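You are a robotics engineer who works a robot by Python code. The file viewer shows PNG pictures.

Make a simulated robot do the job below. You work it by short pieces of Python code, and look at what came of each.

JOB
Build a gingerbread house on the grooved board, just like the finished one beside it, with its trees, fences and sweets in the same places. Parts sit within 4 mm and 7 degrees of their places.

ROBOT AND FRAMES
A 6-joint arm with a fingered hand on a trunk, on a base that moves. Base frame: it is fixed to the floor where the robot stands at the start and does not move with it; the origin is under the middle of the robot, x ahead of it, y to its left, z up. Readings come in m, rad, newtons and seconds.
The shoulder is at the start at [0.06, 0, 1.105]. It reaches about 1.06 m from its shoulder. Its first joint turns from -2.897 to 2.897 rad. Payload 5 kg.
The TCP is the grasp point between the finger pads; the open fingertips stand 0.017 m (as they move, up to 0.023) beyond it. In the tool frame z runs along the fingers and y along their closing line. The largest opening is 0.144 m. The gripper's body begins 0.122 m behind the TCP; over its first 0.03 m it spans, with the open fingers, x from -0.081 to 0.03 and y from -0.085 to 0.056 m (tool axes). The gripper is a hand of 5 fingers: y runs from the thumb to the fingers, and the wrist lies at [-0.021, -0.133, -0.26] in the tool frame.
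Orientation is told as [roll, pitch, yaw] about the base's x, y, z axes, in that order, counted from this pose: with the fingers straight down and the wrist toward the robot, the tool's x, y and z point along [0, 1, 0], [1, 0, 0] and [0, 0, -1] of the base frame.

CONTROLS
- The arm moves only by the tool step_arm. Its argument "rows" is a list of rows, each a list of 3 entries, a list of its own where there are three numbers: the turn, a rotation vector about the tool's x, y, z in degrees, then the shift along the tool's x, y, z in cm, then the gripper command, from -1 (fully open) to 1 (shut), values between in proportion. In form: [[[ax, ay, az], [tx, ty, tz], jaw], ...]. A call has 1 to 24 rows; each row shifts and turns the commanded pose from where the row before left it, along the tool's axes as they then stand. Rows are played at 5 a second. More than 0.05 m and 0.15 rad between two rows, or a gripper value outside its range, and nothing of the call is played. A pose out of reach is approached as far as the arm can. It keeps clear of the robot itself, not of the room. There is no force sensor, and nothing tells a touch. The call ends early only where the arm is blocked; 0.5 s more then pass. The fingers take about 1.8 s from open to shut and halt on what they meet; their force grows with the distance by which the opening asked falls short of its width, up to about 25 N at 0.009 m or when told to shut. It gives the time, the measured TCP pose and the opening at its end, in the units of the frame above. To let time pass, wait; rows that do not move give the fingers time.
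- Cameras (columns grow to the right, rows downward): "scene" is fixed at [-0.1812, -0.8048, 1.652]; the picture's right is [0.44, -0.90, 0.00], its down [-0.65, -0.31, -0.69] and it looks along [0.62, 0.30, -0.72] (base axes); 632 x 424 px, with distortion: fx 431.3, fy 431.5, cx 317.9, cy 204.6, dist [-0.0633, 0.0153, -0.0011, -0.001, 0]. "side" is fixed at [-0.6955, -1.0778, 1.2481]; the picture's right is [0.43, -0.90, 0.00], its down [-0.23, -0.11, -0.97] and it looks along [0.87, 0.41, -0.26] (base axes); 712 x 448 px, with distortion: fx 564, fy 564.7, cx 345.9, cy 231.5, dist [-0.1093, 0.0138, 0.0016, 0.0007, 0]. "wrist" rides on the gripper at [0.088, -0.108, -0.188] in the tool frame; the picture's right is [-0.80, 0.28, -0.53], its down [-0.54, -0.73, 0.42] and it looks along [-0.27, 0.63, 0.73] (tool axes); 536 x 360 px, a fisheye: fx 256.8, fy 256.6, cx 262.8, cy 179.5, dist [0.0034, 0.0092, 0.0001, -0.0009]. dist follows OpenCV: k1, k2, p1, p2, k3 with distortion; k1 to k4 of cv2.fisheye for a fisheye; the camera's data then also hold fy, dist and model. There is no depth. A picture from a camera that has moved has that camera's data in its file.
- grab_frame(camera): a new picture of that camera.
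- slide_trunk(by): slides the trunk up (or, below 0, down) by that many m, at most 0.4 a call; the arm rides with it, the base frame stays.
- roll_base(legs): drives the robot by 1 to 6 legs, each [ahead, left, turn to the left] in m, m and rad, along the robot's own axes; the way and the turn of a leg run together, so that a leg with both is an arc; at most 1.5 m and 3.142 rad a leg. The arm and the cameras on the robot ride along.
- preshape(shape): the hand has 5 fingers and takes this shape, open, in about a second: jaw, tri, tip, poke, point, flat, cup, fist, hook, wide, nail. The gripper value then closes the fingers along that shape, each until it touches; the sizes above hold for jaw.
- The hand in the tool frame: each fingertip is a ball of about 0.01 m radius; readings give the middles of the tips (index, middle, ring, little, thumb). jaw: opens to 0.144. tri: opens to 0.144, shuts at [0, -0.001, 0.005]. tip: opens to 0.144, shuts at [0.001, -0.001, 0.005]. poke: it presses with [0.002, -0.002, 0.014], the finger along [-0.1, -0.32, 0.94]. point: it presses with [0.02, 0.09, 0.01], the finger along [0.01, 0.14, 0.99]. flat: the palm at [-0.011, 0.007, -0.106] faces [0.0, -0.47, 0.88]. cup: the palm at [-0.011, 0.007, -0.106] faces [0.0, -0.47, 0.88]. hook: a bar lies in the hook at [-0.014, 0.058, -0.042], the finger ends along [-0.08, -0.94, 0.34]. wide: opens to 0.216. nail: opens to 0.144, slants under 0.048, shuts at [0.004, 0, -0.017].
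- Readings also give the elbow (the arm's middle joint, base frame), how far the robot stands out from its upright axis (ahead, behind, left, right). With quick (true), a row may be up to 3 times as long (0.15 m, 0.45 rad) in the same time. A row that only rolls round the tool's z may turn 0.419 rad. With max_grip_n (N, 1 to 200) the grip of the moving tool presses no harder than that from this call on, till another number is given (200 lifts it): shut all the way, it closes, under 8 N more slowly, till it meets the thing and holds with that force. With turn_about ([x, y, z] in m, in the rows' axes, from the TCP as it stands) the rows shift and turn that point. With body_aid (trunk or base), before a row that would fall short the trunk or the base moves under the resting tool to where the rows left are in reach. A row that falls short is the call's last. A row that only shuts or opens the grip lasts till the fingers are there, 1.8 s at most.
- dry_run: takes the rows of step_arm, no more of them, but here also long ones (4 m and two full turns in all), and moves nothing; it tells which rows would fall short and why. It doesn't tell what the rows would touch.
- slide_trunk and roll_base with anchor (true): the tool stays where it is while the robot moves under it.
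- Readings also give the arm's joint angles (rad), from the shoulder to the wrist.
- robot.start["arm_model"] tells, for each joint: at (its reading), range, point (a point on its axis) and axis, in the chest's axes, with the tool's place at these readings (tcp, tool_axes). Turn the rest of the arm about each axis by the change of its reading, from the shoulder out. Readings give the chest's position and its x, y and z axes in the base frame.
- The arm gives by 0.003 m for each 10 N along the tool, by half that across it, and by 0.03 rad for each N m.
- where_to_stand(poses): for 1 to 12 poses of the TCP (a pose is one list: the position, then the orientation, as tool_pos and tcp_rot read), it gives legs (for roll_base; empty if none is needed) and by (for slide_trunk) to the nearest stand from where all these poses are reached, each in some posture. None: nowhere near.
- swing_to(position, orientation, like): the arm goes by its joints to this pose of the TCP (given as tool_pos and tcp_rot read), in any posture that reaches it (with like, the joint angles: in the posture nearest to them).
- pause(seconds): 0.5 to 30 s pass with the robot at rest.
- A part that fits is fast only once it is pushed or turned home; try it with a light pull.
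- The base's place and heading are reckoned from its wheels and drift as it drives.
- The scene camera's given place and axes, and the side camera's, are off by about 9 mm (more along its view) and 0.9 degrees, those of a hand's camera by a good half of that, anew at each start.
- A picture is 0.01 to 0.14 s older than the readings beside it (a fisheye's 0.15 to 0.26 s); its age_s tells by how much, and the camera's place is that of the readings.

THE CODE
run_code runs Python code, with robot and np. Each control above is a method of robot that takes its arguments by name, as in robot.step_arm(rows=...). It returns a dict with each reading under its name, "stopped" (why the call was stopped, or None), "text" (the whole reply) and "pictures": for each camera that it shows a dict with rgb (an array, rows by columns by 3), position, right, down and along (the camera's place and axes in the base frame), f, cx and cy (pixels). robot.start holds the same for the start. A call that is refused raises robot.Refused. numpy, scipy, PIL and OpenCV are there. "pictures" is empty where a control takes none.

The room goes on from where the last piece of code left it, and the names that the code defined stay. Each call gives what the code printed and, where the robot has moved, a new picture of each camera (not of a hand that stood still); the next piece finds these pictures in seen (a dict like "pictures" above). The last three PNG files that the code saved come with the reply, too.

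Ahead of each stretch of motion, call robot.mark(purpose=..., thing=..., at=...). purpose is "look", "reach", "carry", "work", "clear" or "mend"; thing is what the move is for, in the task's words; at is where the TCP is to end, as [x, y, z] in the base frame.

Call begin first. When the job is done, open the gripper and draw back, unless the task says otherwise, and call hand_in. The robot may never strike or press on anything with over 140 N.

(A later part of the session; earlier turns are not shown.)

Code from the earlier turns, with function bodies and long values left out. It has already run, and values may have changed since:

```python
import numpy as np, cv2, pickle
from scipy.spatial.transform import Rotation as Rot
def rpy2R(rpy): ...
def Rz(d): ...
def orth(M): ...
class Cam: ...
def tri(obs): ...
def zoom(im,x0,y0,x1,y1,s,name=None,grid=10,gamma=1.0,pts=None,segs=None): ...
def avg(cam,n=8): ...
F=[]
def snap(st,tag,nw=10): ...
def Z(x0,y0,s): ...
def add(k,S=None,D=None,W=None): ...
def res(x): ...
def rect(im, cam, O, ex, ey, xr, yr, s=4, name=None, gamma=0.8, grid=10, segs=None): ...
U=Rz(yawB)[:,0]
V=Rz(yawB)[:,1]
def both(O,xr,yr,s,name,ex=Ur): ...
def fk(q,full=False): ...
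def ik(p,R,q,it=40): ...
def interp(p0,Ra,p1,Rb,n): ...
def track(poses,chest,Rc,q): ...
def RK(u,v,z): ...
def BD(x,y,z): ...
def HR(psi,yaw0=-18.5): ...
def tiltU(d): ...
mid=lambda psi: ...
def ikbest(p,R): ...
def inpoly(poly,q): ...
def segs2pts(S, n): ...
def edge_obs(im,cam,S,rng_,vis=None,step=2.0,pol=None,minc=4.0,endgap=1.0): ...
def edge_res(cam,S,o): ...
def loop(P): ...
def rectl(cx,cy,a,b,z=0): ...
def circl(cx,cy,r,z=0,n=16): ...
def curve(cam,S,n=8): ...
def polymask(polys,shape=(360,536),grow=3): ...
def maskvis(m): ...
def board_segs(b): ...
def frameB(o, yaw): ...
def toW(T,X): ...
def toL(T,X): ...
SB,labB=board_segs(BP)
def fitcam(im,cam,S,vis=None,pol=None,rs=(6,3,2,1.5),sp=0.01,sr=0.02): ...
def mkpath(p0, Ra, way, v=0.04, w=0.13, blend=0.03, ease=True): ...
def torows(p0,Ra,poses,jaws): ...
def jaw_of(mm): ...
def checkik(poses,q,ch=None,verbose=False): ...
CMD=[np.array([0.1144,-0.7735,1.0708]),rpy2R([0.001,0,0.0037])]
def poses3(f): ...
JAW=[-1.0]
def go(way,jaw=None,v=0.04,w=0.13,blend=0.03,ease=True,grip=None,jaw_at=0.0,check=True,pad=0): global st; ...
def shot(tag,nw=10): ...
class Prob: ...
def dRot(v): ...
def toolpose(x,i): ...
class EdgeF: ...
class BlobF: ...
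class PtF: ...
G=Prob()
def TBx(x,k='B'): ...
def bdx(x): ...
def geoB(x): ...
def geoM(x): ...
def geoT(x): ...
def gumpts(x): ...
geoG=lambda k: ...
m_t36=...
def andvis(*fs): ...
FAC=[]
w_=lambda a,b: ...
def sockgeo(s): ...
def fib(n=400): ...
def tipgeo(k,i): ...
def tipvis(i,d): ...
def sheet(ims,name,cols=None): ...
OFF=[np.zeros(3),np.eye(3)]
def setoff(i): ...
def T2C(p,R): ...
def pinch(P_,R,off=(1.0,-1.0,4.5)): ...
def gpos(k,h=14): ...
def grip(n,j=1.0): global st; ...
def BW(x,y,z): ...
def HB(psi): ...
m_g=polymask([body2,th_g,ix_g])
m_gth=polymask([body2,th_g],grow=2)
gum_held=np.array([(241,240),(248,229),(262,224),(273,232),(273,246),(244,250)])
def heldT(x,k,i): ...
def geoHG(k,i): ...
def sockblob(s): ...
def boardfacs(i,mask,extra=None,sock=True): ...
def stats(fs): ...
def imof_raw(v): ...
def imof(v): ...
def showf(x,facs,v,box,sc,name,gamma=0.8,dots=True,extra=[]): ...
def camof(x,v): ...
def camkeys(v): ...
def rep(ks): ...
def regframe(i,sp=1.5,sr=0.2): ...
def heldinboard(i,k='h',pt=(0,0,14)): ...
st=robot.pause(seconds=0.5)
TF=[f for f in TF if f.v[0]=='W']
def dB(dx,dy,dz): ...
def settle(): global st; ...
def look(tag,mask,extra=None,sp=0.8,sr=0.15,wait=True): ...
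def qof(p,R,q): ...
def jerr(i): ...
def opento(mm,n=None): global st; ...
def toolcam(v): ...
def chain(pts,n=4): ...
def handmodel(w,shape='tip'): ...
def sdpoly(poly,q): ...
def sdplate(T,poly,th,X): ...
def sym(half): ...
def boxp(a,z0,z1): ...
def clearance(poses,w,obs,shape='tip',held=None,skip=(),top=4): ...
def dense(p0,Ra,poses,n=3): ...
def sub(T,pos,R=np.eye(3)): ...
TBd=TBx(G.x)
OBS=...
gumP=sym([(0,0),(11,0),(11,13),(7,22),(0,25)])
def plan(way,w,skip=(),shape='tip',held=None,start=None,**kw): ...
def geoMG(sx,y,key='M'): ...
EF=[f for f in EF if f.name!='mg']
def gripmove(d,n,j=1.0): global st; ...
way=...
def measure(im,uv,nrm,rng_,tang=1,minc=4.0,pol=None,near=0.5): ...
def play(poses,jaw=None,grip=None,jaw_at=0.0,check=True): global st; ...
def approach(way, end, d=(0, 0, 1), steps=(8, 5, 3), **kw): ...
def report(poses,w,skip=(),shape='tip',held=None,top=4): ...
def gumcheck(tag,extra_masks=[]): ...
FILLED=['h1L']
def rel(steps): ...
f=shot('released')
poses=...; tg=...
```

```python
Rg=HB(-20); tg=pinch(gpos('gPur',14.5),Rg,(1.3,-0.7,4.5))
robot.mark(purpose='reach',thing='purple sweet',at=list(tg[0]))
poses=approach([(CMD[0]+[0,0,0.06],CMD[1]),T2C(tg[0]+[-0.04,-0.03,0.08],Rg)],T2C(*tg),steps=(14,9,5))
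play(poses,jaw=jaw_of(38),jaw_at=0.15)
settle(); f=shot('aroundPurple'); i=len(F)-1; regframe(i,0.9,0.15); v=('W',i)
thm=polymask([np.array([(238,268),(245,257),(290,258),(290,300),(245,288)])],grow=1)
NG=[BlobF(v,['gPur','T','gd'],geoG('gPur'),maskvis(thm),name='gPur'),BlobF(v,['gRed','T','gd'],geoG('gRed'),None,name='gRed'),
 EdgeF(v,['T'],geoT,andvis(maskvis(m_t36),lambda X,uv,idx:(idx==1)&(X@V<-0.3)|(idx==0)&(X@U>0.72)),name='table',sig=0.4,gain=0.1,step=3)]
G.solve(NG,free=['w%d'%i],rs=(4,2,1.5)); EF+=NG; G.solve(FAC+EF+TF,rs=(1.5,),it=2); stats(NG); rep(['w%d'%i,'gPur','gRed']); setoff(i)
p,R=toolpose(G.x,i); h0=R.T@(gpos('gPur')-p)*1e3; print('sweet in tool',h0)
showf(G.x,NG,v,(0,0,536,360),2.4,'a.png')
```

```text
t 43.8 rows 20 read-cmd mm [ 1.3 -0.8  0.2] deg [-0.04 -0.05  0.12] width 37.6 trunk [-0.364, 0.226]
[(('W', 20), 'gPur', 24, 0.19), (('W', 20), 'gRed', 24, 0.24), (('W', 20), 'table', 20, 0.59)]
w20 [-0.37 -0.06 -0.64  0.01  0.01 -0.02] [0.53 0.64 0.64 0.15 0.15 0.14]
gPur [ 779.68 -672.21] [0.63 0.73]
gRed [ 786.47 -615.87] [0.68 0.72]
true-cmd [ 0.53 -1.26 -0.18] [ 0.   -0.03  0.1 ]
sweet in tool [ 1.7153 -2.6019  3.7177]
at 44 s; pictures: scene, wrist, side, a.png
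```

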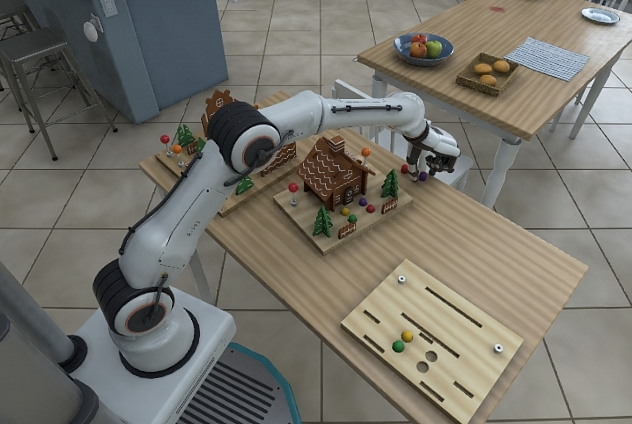

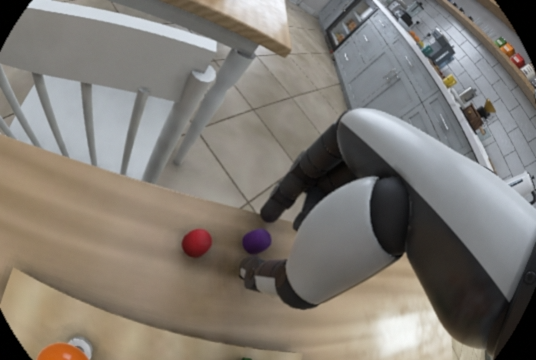

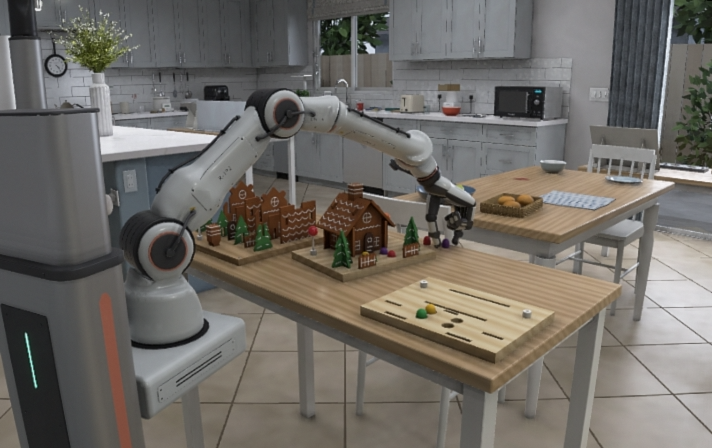

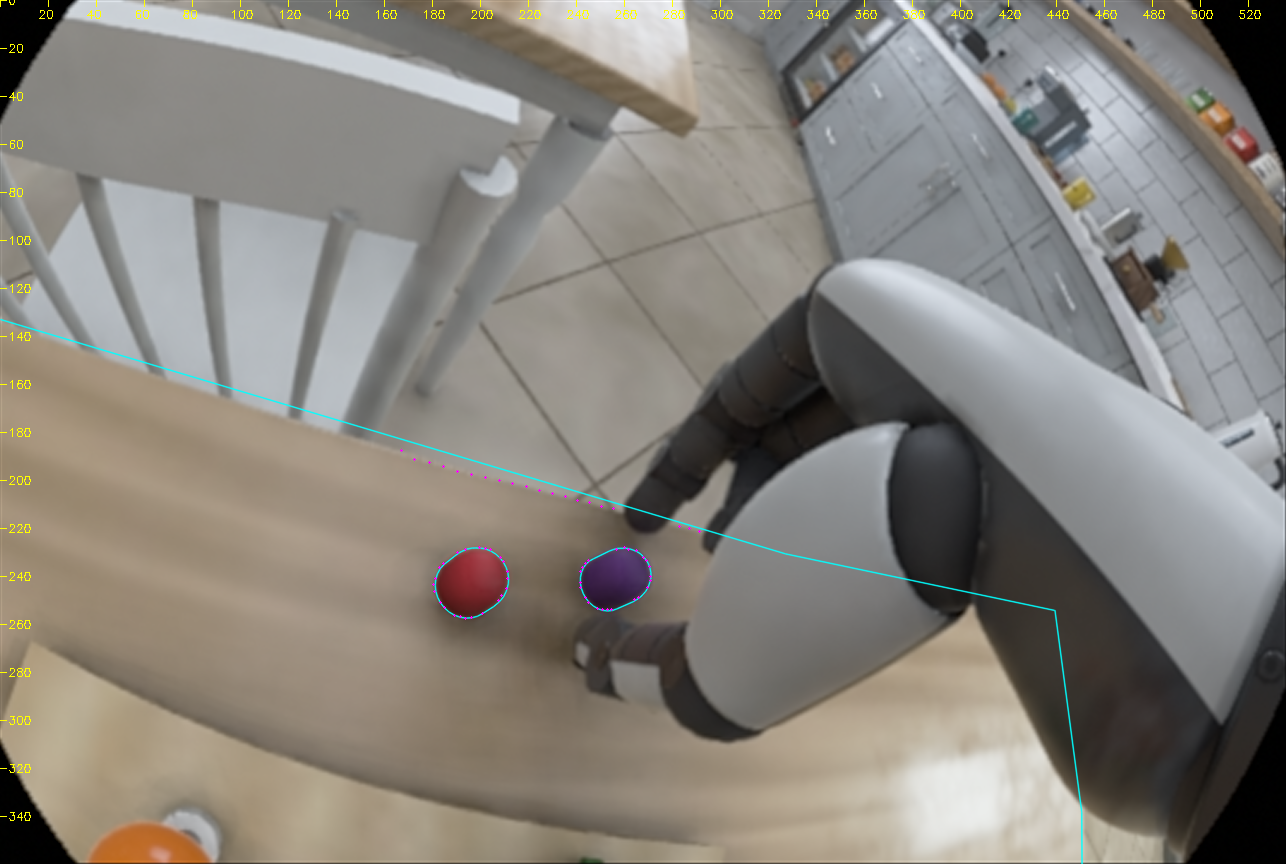

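```python
def gumgrab(k,d,facs):
    gripmove(d,8)
    f=shot('grip'+k); i=len(F)-1; regframe(i,0.9,0.15); v=('W',i); G.x['w%d'%i]=G.x['w%d'%(i-1)].copy()
    G.solve(facs(v),free=['w%d'%i],rs=(3,2,1.5))
    p,R=toolpose(G.x,i); h0=R.T@(gpos(k)-p)*1e3; print(h0)
    G.var('h',np.r_[h0,0,0,0],[1.5,1.5,0.7,2,2,1e-6]); HF=[BlobF(v,['h','gd'],geoHG('h',i),maskvis(m_gth),name='held')]
    G.solve(HF,free=['h'],rs=(3,2,1.5)); rep(['h']); stats(HF)
    G.pr['h']=(G.x['h'].copy(),np.array([1,1,0.6,1.5,1.5,1e-6]))
    assert 0.012<st['width']<0.022
def gumcarry(name,k,hx,hy):
    OFF[0]=np.array([-0.0015,0.0012,0.0008]); OFF[1]=np.eye(3)
    Rp=HB(-88); tg=pinch(BW(hx,hy,14+6),Rp,G.x['h'][:3])
    robot.mark(purpose='carry',thing=name,at=list(tg[0]-[0,0,0.008]))
    poses=approach([(CMD[0]+[0,0,0.05],CMD[1]),(CMD[0]+[-0.08,-0.06,0.09],Rz(-12)@CMD[1]),T2C(tg[0]+[0.02,0.0,0.05],Rp)],T2C(*tg),v=0.04,blend=0.02); report(poses,16,('board','table',k))
    return poses
gumgrab('gPur',np.array([0,0,0.0008]),lambda v:[BlobF(v,['gRed','T','gd'],geoG('gRed'),None,name='gRed')])
poses=gumcarry('purple sweet','gPur',30,-46)
play(poses); i=gumcheck('purpleOver')
```

```text
t 46.2 width 15.4 None tips [[2.1, 14.9, 6.1], [-12.0, -5.6, -75.2], [0.6, -21.3, 4.9]] read-cmd [-0.   0.5  0.9]
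[ 1.6057 -1.2252  5.7681]
h [ 1.65 -2.43  5.94 -0.3   0.33  0.  ] [0.37 0.43 0.65 1.68 1.46 0.  ]
[(('W', 21), 'held', 14, 0.13)]
20 rows err 0.0 smin 0.079 step 0.11 q [ 1.09  0.15  0.    2.01 -0.96  0.74  1.13] [(24.6, 'gYel', 'thumb', 59), (25.7, 'gRed', 'thumb', 0), (29.1, 'gGrn', 'thumb', 59), (55.1, 'mboard', 'thumb', 0)]
t 51.3 rows 20 read-cmd mm [0.6 1.1 0.6] deg [ 0.05  0.17 -0.28] width 15.3 trunk [-0.364, 0.226]
w22 [-0.61  0.7   0.39 -0.03 -0.14 -0.06] [0.08 0.13 0.17 0.08 0.09 0.03]
[(('W', 22), 'board', 520, 0.2)]
true-cmd [0.12 2.52 0.64] [ 0.12 -0.01 -0.16]
h [ 1.42 -2.42  5.93 -0.6   0.35  0.  ] [0.32 0.37 0.54 1.44 1.34 0.  ]
[(('W', 22), 'held', 13, 0.67)]
base in board [ 28.3681 -45.0132   5.8493]
22       purpleOver qc [ 1.0869  0.1477  2.0068 -0.9662  0.7448  1.1282] true-cmd [-2.9 -5.   3.7  1.2  6.1 -0.3] read-cmd [-7.9 -4.7  4.2 -5.8 11.2  5.8] [0.0054, -0.3106, 0.9561] [-0.364, 0.226]
at 52 s; pictures: scene, wrist, side, a.png
```

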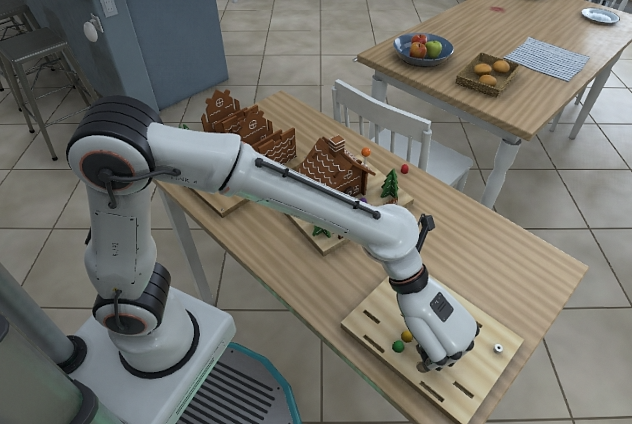

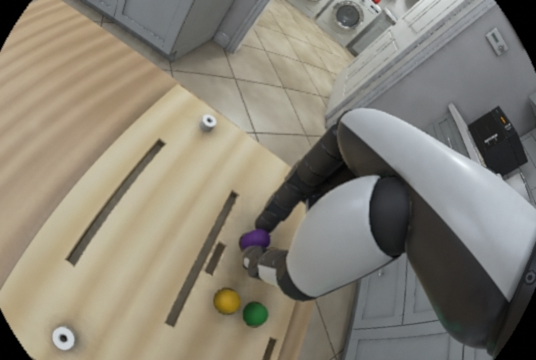

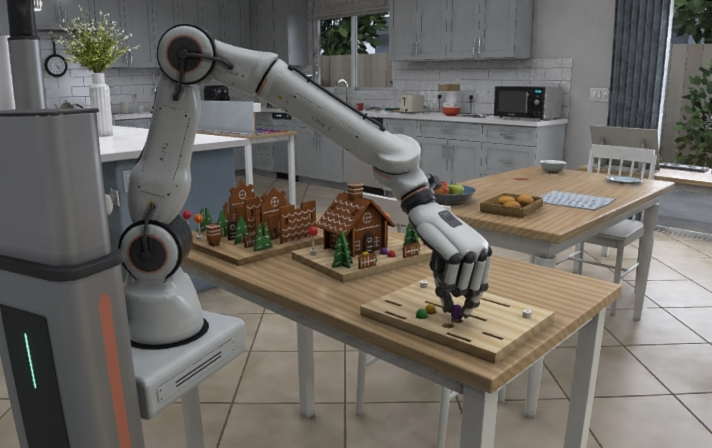

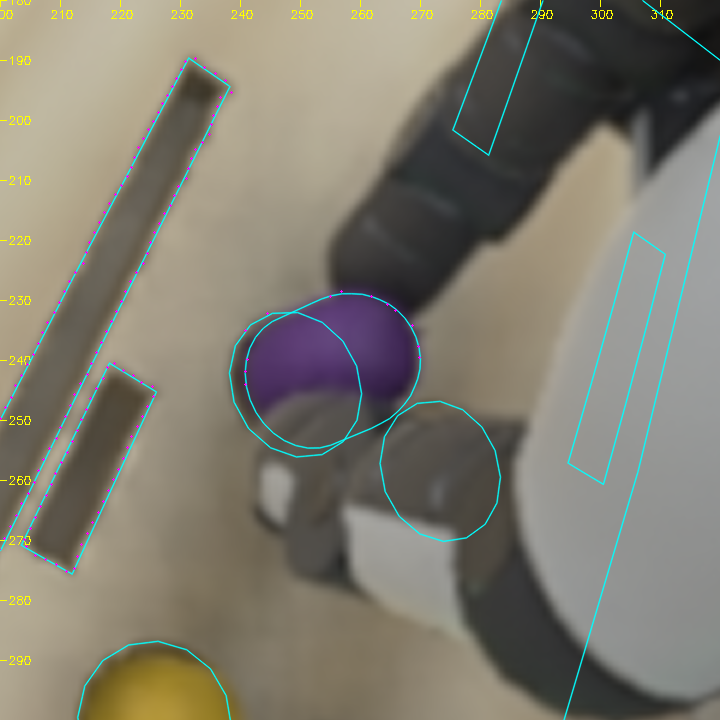

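```python
hkeep=np.array([1.65,-2.43,5.94,-0.3,0.33,0])
def gumcheck2(tag):
    i=look(tag,m_g|polymask([gum_held]),lambda X,uv,idx:(idx>=2)&~np.isin(labB[idx],FILLED)); G.x['h']=hkeep.copy()
    print('base in board',heldinboard(i)); jerr(i)
    HF=[BlobF(('W',i),['h','gd'],geoHG('h',i),maskvis(m_gth),name='held')]; HF[0].update(G.x,1.5)
    showf(G.x,HF+F[i]['facs'],('W',i),(200,180,320,300),6,'a.png'); return i
rel([(1.5,-0.8,-2),(1.5,-0.8,-4)])
i=gumcheck2('purple2')
```

```text
t 52.5 rows 2 read-cmd mm [-0.1  1.6  0.2] deg [ 0.1   0.15 -0.16] width 16.3 trunk [-0.364, 0.226]
w23 [-0.15  0.21  0.34  0.01 -0.13 -0.05] [0.07 0.13 0.18 0.08 0.09 0.03]
[(('W', 23), 'board', 525, 0.2)]
true-cmd [-0.59  2.26  0.71] [ 0.07  0.03 -0.18]
base in board [ 30.2716 -46.1959   1.9044]
23          purple2 qc [ 1.0904  0.1543  2.0095 -0.9713  0.7345  1.1385] true-cmd [-1.9 -5.5  4.5 -0.4  5.3  0.8] read-cmd [-6.4 -6.3  4.5 -5.7 10.5  4.5] [0.0054, -0.3106, 0.9561] [-0.364, 0.226]
at 53 s; pictures: scene, wrist, side, a.png
```

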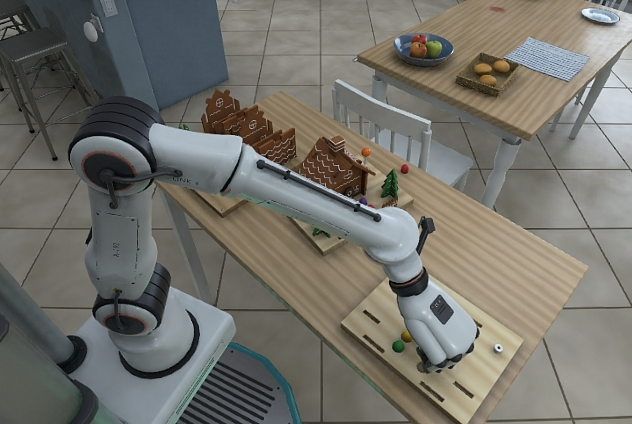

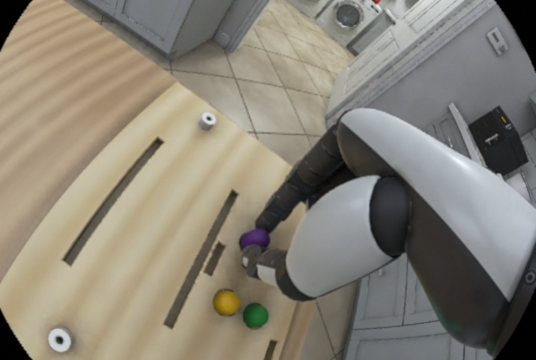

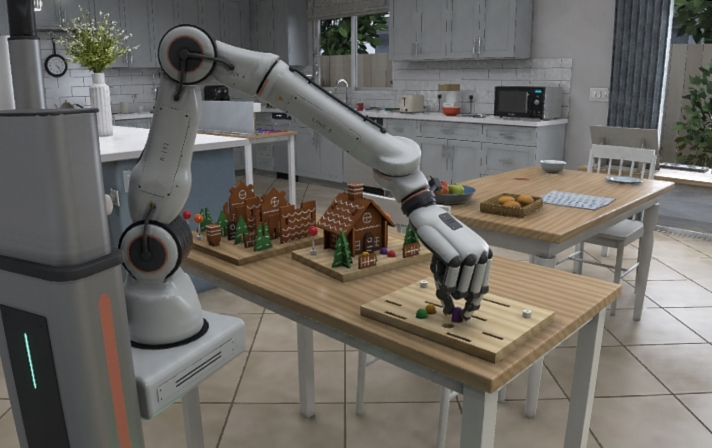

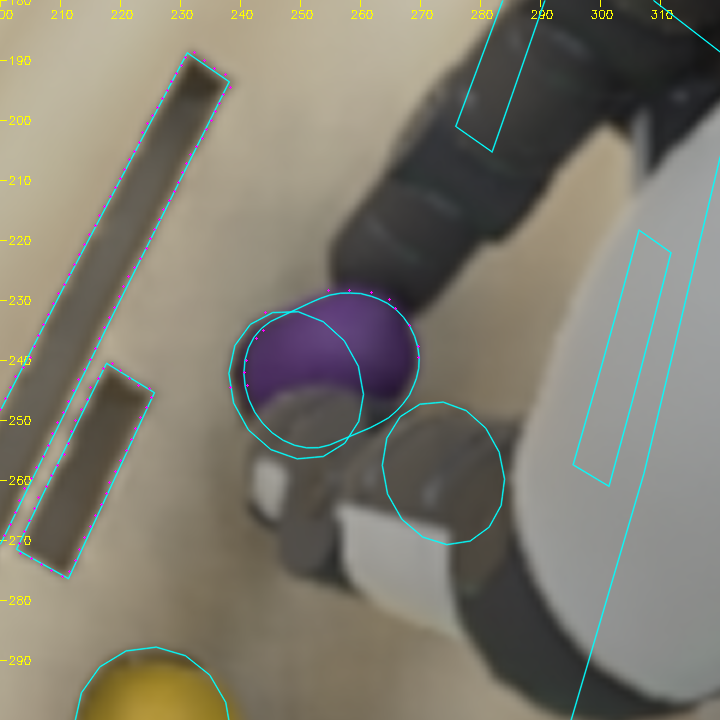

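```python
rel([(-0.3,0.2,-2.2),(-0.3,0.2,-4.2)])
i=gumcheck2('purpleIn'); q=heldinboard(i)
if q[2]<-0.8 and np.hypot(q[0]-30,q[1]+46)<1.3:
    robot.mark(purpose='clear',thing='purple sweet',at=list(CMD[0]+[0,0,0.05]))
    opento(28); f=shot('released'); zoom(f['wrist'],200,180,320,330,6,'b.png')
```

```text
t 53.6 rows 2 read-cmd mm [1.3 0.8 2.1] deg [ 0.1   0.15 -0.16] width 14.6 trunk [-0.364, 0.226]
w24 [-0.42 -0.34 -0.27 -0.03 -0.13 -0.  ] [0.07 0.13 0.17 0.08 0.09 0.03]
[(('W', 24), 'board', 530, 0.19)]
true-cmd [-0.32  2.08  1.26] [ 0.1   0.05 -0.18]
base in board [ 30.0565 -45.6922  -1.7396]
24         purpleIn qc [ 1.0897  0.16    2.0139 -0.9792  0.7266  1.1537] true-cmd [-2.3 -5.2  2.4  1.1  7.7 -2.4] read-cmd [-7.7 -5.   4.1 -3.8 11.4  1.3] [0.0054, -0.3106, 0.9561] [-0.364, 0.226]
t 55.6 width 26.2 None
at 56 s; pictures: scene, wrist, side, a.png, b.png
```

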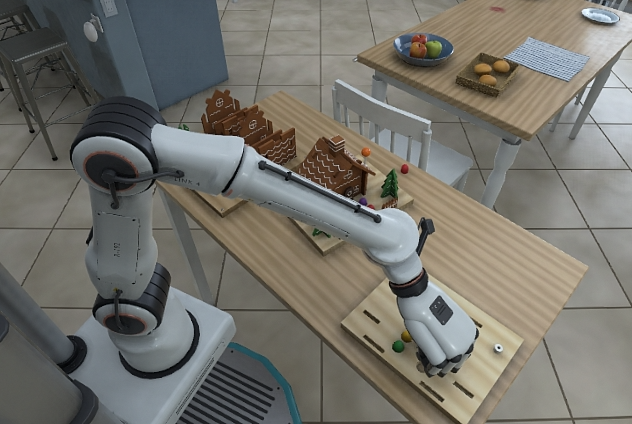

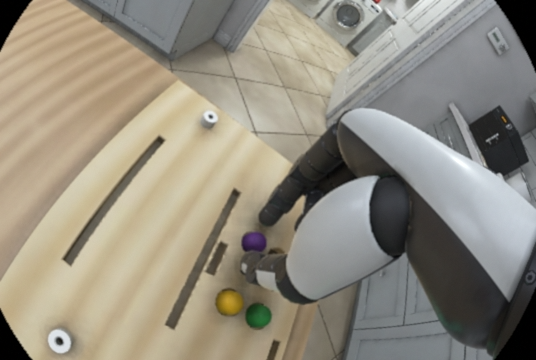

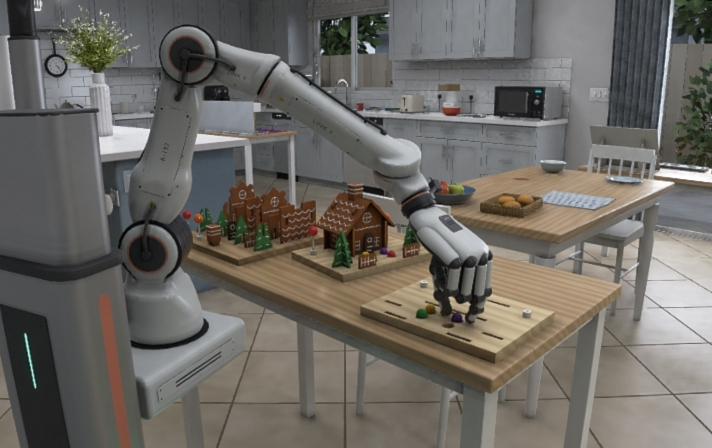

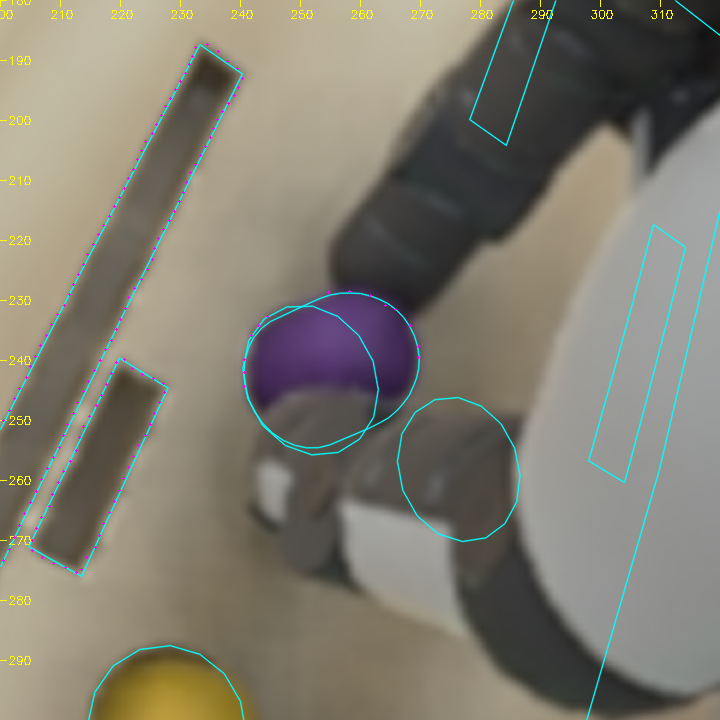

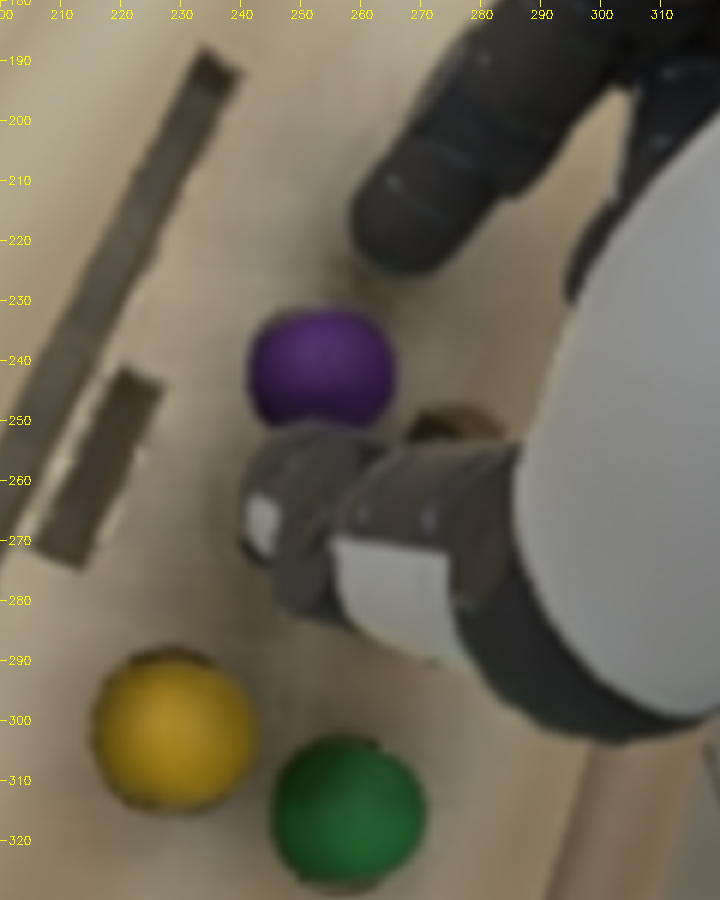

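```python
FILLED.append('h1R'); OBS['gPur']=(sub(TBd,[30,-46,-8]),gumP,22)
OFF[0]=np.array([0.0003,-0.0008,0.0003]); OFF[1]=np.eye(3)
for psi in (25,10,-5,-20):
    Rg=HB(psi); tg=pinch(gpos('gRed',15),Rg,(1.3,-1.0,4.5))
    poses=approach([(CMD[0]+[0,0,0.06],CMD[1]),T2C(tg[0]+[-0.03,-0.07,0.09],Rg)],T2C(*tg),steps=(14,9,5)); report(poses,40,('board','table','gPur','gGrn','gYel','gRed'),top=5)
```

```text
24 rows err 0.0 smin 0.064 step 0.19 q [ 0.53  0.81  0.    1.08  0.3   0.92 -1.19] [(30.3, 'mboard', 'thumb', 71), (38.4, 'mchim', 'camera', 71), (39.7, 'mtree1', 'thumb', 71), (44.2, 'mtreeX1', 'thumb', 71), (57.5, 'sock-1', 'thumb', 21)]
22 rows err 0.0 smin 0.072 step 0.18 q [ 0.49  0.73  0.    1.21  0.18  0.71 -0.76] [(25.5, 'mboard', 'thumb', 65), (43.1, 'mtree1', 'thumb', 65), (43.2, 'mchim', 'camera', 65), (44.8, 'mtreeX1', 'thumb', 65), (53.1, 'mlol1', 'thumb', 65)]
22 rows err 0.0 smin 0.077 step 0.14 q [ 0.44  0.69  0.    1.27 -0.12  0.62 -0.22] [(23.2, 'mboard', 'thumb', 65), (40.4, 'mlol1', 'thumb', 65), (48.9, 'mtreeX1', 'thumb', 51), (49.6, 'mtree1', 'thumb', 51), (57.7, 'sock-1', 'thumb', 19)]
22 rows err 0.0 smin 0.076 step 0.12 q [ 0.39  0.69  0.    1.28 -0.49  0.66  0.33] [(23.3, 'mboard', 'thumb', 65), (30.3, 'mlol1', 'thumb', 61), (48.6, 'mtree1', 'thumb', 42), (48.7, 'mtreeX1', 'thumb', 43), (57.8, 'sock-1', 'thumb', 18)]
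at 56 s; pictures: none, as the robot has not moved
```

```python
Rg=HB(-6); tg=pinch(gpos('gRed',15),Rg,(1.3,-1.0,4.5))
robot.mark(purpose='reach',thing='red sweet',at=list(tg[0]))
poses=approach([(CMD[0]+[0,0,0.06],CMD[1]),T2C(tg[0]+[-0.03,-0.07,0.09],Rg)],T2C(*tg),steps=(14,9,5))
play(poses,jaw=jaw_of(38),jaw_at=0.15)
settle(); f=shot('aroundRed'); i=len(F)-1; regframe(i,0.9,0.15); v=('W',i)
NG=[BlobF(v,['gRed','T','gd'],geoG('gRed'),maskvis(thm),name='gRed'),
 EdgeF(v,['T'],geoT,andvis(maskvis(m_t36),lambda X,uv,idx:(idx==1)&(X@V<-0.33)|(idx==0)&(X@U>0.72)),name='table',sig=0.4,gain=0.1,step=3)]
G.solve(NG,free=['w%d'%i],rs=(4,2,1.5)); stats(NG); rep(['w%d'%i]); setoff(i)
p,R=toolpose(G.x,i); h0=R.T@(gpos('gRed')-p)*1e3; print('sweet in tool',h0)
showf(G.x,NG[:1],v,(0,0,536,360),2.4,'a.png')
```

```text
t 60.9 rows 22 read-cmd mm [0.9 0.6 0.4] deg [ 0.12  0.13 -0.23] width 34.8 trunk [-0.364, 0.226]
[(('W', 26), 'gRed', 24, 0.24), (('W', 26), 'table', 13, 0.09)]
w26 [-0.37  0.13 -0.05  0.02  0.   -0.02] [0.24 0.43 0.66 0.14 0.15 0.12]
true-cmd [1.02 1.05 0.94] [ 0.15  0.14 -0.23]
sweet in tool [-0.6973 -0.8837  6.146 ]
at 61 s; pictures: scene, wrist, side, a.png
```

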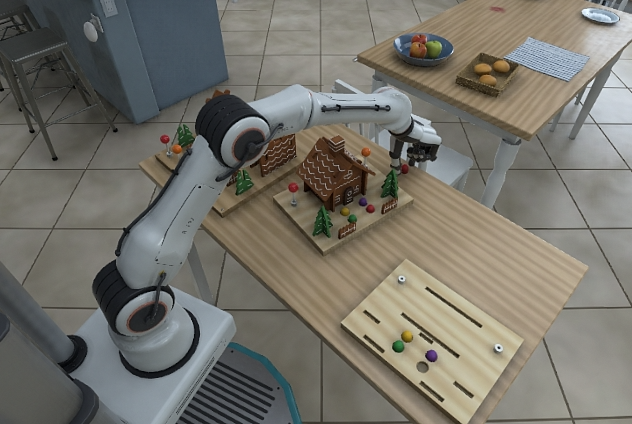

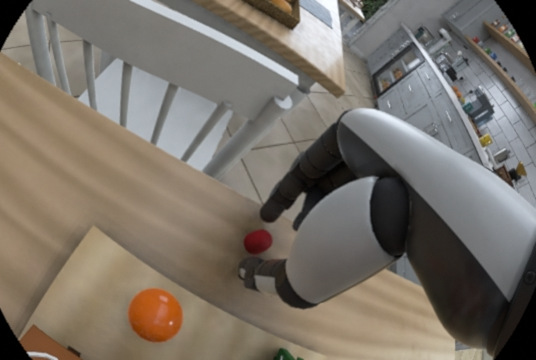

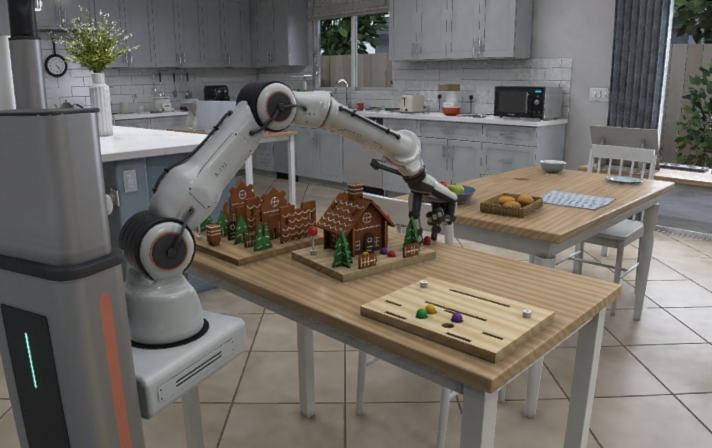

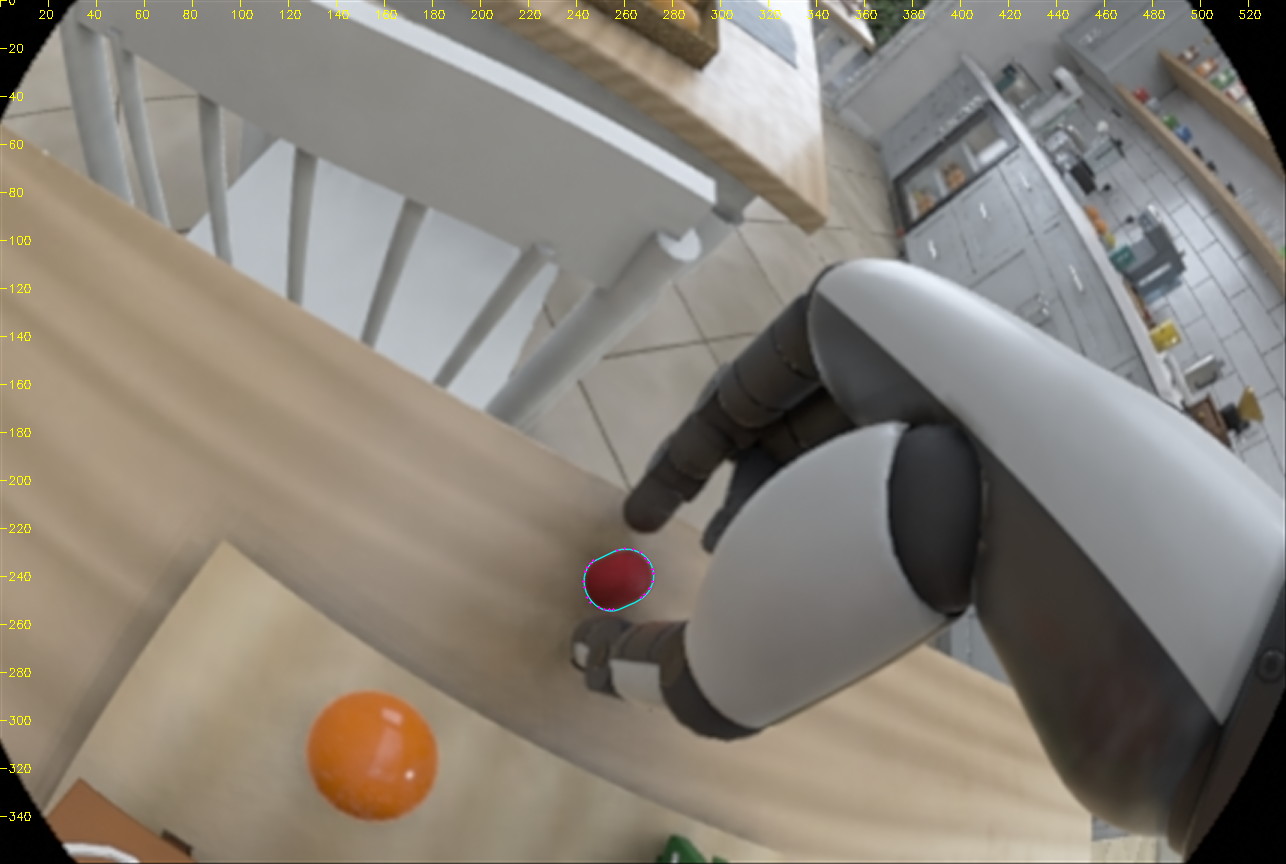

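```python
def geoM2(x): b=bdx(x); return toW(TBx(x,'M'),rectl(0,0,b['W'],b['D'])[[1,2]])
gumgrab('gRed',CMD[1]@np.array([-1.8,0,0.5])*1e-3,lambda v:[EdgeF(v,['M','B','bd'],geoM2,lambda X,uv,idx:(uv[:,0]<235),name='mboard',sig=0.4,gain=0.1,step=3),EdgeF(v,['T'],geoT,andvis(maskvis(m_t36),lambda X,uv,idx:(idx==1)&(X@V<-0.33)),name='table',sig=0.4,gain=0.1,step=3)])
hkeep=G.x['h'].copy()
OFF[0]=np.array([-0.0008,0.0018,0.0008]); OFF[1]=np.eye(3)
Rp=HB(-88); tg=pinch(BW(30,-76,14+5),Rp,hkeep[:3])
robot.mark(purpose='carry',thing='red sweet',at=list(tg[0]-[0,0,0.007]))
poses=approach([(CMD[0]+[0,0,0.05],CMD[1]),(CMD[0]+[-0.05,-0.11,0.10],Rz(-12)@CMD[1]),T2C(tg[0]+[0.02,0.0,0.05],Rp)],T2C(*tg),v=0.04,blend=0.02); report(poses,16,('board','table','gRed'))
```

```text
t 63.1 width 13.4 None tips [[1.2, 15.4, 5.8], [-11.6, -6.1, -73.6], [-0.3, -20.5, 4.0]] read-cmd [-0.1  0.4  0.3]
[ 1.5559 -0.8599  5.5106]
h [ 1.03 -2.57  5.67 -0.36  0.46  0.  ] [0.36 0.43 0.65 1.64 1.42 0.  ]
[(('W', 27), 'held', 14, 0.11)]
23 rows err 0.0 smin 0.078 step 0.13 q [ 1.14  0.09  0.    2.07 -0.95  0.7   1.11] [(9.9, 'gPur', 'thumb', 68), (24.9, 'gGrn', 'thumb', 68), (29.7, 'gYel', 'thumb', 68), (36.2, 'mboard', 'thumb', 0)]
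at 63 s; pictures: scene, wrist, side
```

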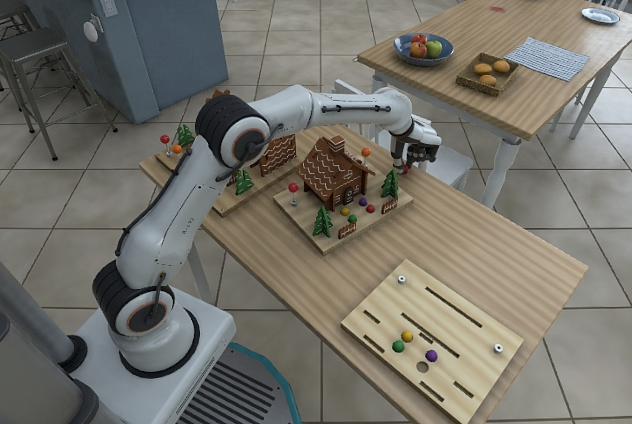

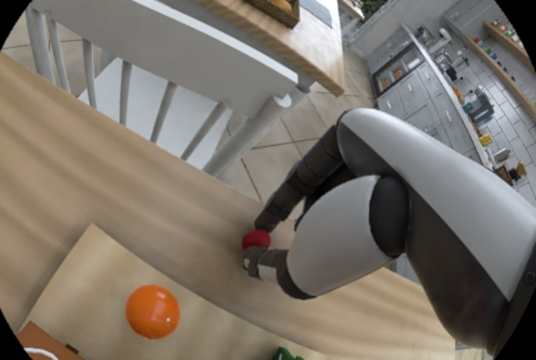

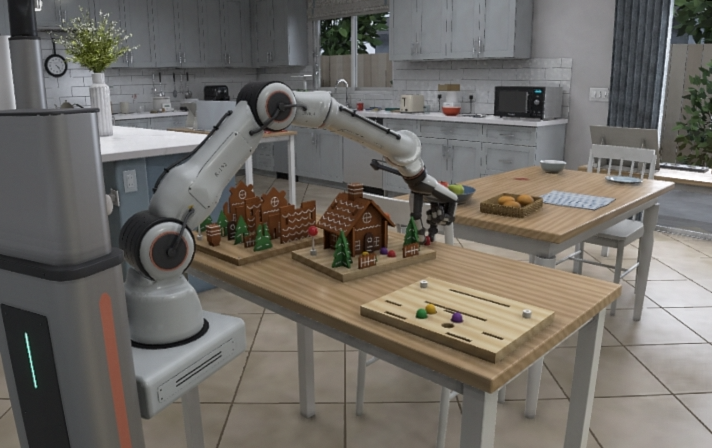

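```python
play(poses); i=gumcheck2('redOver')
```

```text
t 68.8 rows 23 read-cmd mm [ 1.8  0.6 -0. ] deg [-0.13  0.16  0.01] width 13.3 trunk [-0.364, 0.226]
w28 [-0.59  0.79  0.46  0.03 -0.01 -0.03] [0.07 0.12 0.15 0.07 0.07 0.03]
[(('W', 28), 'board', 567, 0.23)]
true-cmd [-0.21  1.2   0.53] [-0.03  0.19 -0.06]
base in board [ 30.5014 -75.19     4.7263]
28          redOver qc [ 1.1361  0.0974  2.0719 -0.9546  0.6987  1.1086] true-cmd [-2.9 -2.8  2.3 -5.7  5.3  3.1] read-cmd [ -7.1  -3.4   5.1 -10.4   6.3  10.4] [0.0051, -0.3097, 0.9559] [-0.364, 0.226]
at 69 s; pictures: scene, wrist, side, a.png
```

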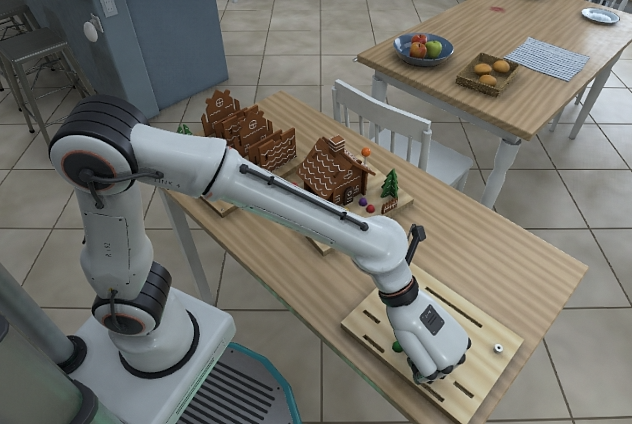

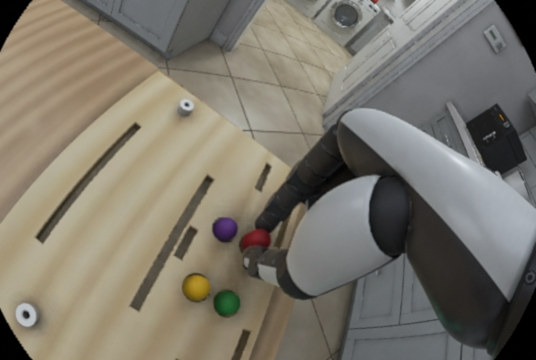

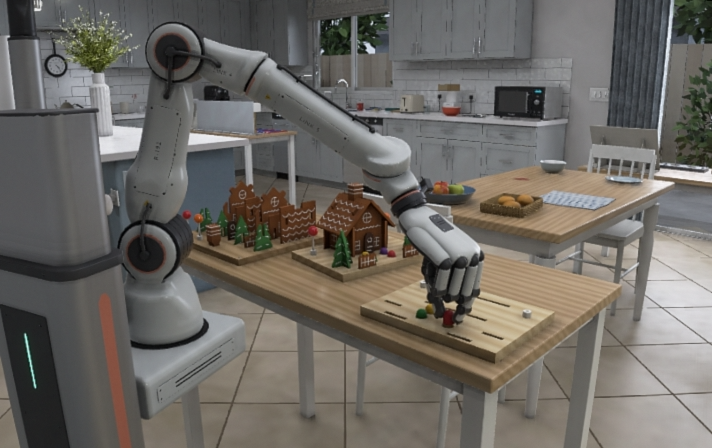

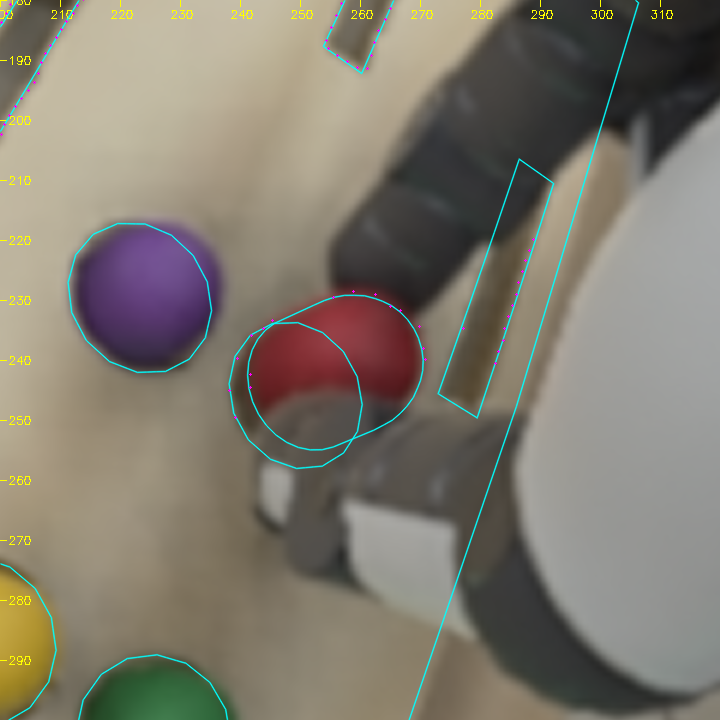

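```python
rel([(-0.5,-0.4,-2.3),(-0.5,-0.4,-4.7),(-0.5,-0.4,-7.0)])
i=gumcheck2('redIn'); q=heldinboard(i)
if q[2]<-0.8 and np.hypot(q[0]-30,q[1]+76)<1.3:
    robot.mark(purpose='clear',thing='red sweet',at=list(CMD[0]+[0,0,0.05]))
    opento(28); f=shot('released'); zoom(f['wrist'],170,180,320,330,6,'b.png')
```

```text
t 70.1 rows 3 read-cmd mm [2.3 1.6 2.8] deg [-0.13  0.16  0.01] width 13.3 trunk [-0.364, 0.226]
w29 [-1.32  0.13 -0.7   0.03 -0.04 -0.07] [0.06 0.12 0.16 0.06 0.07 0.03]
[(('W', 29), 'board', 569, 0.21)]
true-cmd [0.37 2.   1.67] [-0.07  0.13 -0.05]
base in board [ 29.0656 -75.2682  -1.136 ]
29            redIn qc [ 1.136   0.1059  2.0812 -0.9691  0.6841  1.135 ] true-cmd [-4.6 -6.3  3.5 -4.4  7.1  2.1] read-cmd [-10.   -6.9   4.8  -9.9  10.9  10. ] [0.005, -0.3097, 0.9559] [-0.364, 0.226]
t 72.8 width 30.3 None
at 73 s; pictures: scene, wrist, side, a.png, b.png
```

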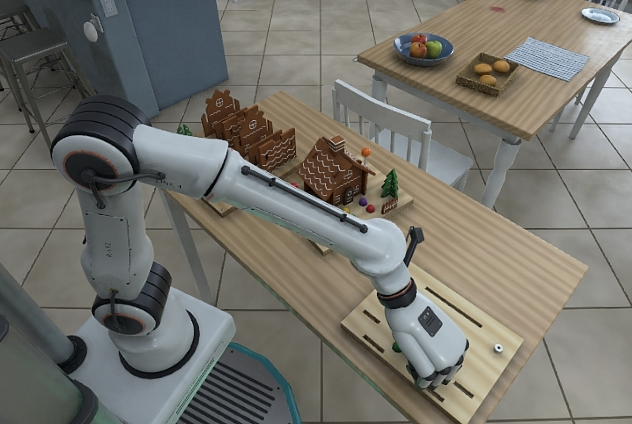

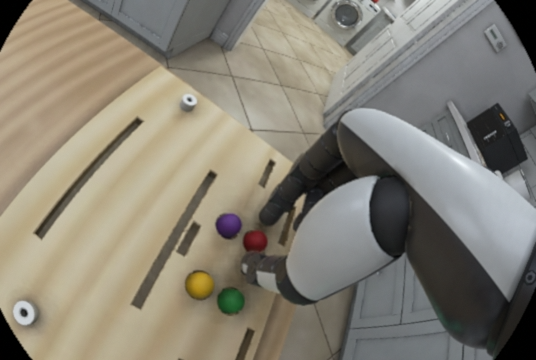

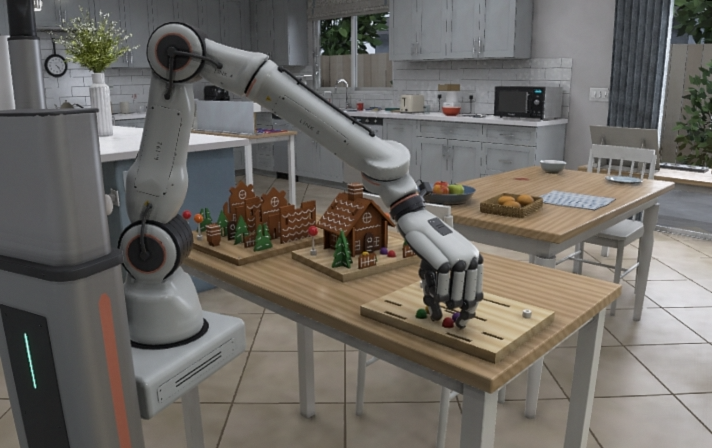

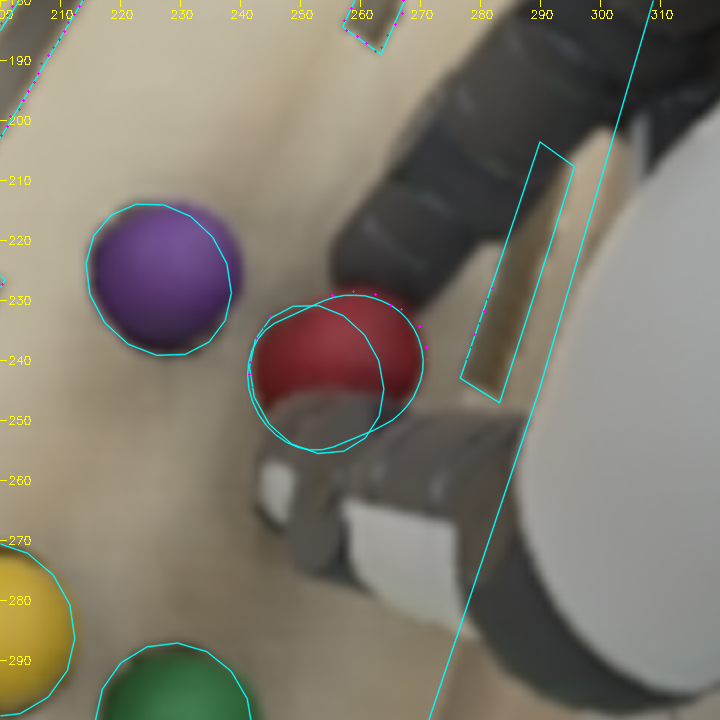

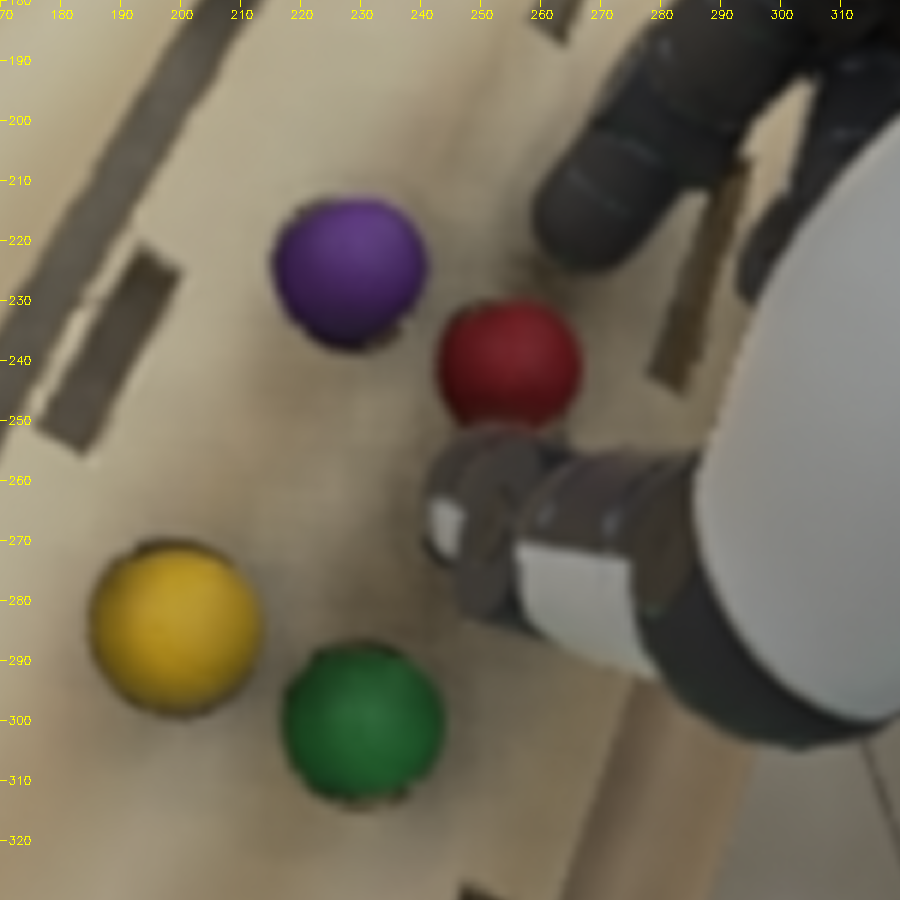

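```python
FILLED.append('h2R'); OBS['gRed']=(sub(TBd,[30,-76,-8]),gumP,22)
pp=lambda k:G.x['p_'+k]*1e-3
ryaw=np.degrees(np.arctan2(*(pp('rFL')-pp('rFR'))[1::-1]))-90
G.var('RK',[*G.x['p_rFR'][:2],G.x['T'][4]+18,ryaw],[10,10,5,2]); G.var('rd',[330,334,18],[15,8,3])
def TRx(x): return x['RK'][:3]*1e-3,Rz(x['RK'][3])
def geoR(x):
    a,b,h=x['rd']; S=np.array([[[0,0,0],[a,0,0]],[[0,b,0],[0,0,0]],[[0,0,-h],[a,0,-h]],[[0,b,-h],[0,0,-h]],[[0,0,0],[0,0,-h]],[[a,0,0],[a,60,0]],[[0,b,0],[60,b,0]]],float); return toW(TRx(x),S)
print(G.x['RK'])
ims=[]
for v,box,s in [(('S',2),(135,120,320,225),6.5),(('W',0),(80,0,265,115),6.5)]:
    ims.append(zoom(imof_raw(v),*box,s,None,gamma=0.8,segs=curve(camof(G.x,v),geoR(G.x))))
sheet(ims,'a.png',1)
TM=TBx(G.x,'M')
def rectp(v,T,y,xr,zr,s=6,segs=None,gamma=0.7):
    return rect(imof_raw(v),camof(G.x,v),toW(T,[0,y,0]),T[1][:,0],T[1][:,2],xr,zr,s,gamma=gamma,segs=segs)
ims=[rectp(('W',15),sub(TM,[112,-60,0]),-3,(-45,45),(-10,100),5),rectp(('W',15),sub(TM,[112,-60,0],Rz(-90)),-3,(-45,45),(-10,100),5),rectp(('W',3),sub(TM,[112,-60,0]),-3,(-45,45),(-10,100),5),
 rectp(('W',15),sub(TM,[0,-21,0]),-3,(-45,45),(-10,70),5),rectp(('W',3),sub(TM,[-70,-104,0]),-3,(-45,45),(-10,70),5),rectp(('W',3),sub(TM,[0,-21,0]),-3,(-45,45),(-10,70),5)]
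sheet(ims,'b.png',3)
sheet([rectp(('W',15),sub(TM,[0,-10,0]),-3,(-30,95),(-10,150),5),rectp(('W',3),sub(TM,[0,-10,0]),-3,(-95,95),(-10,150),5)],'c.png')
```

```text
[ 404.2299 -243.589   819.6641  -18.7588]
at 73 s; pictures: a.png, b.png, c.png
```

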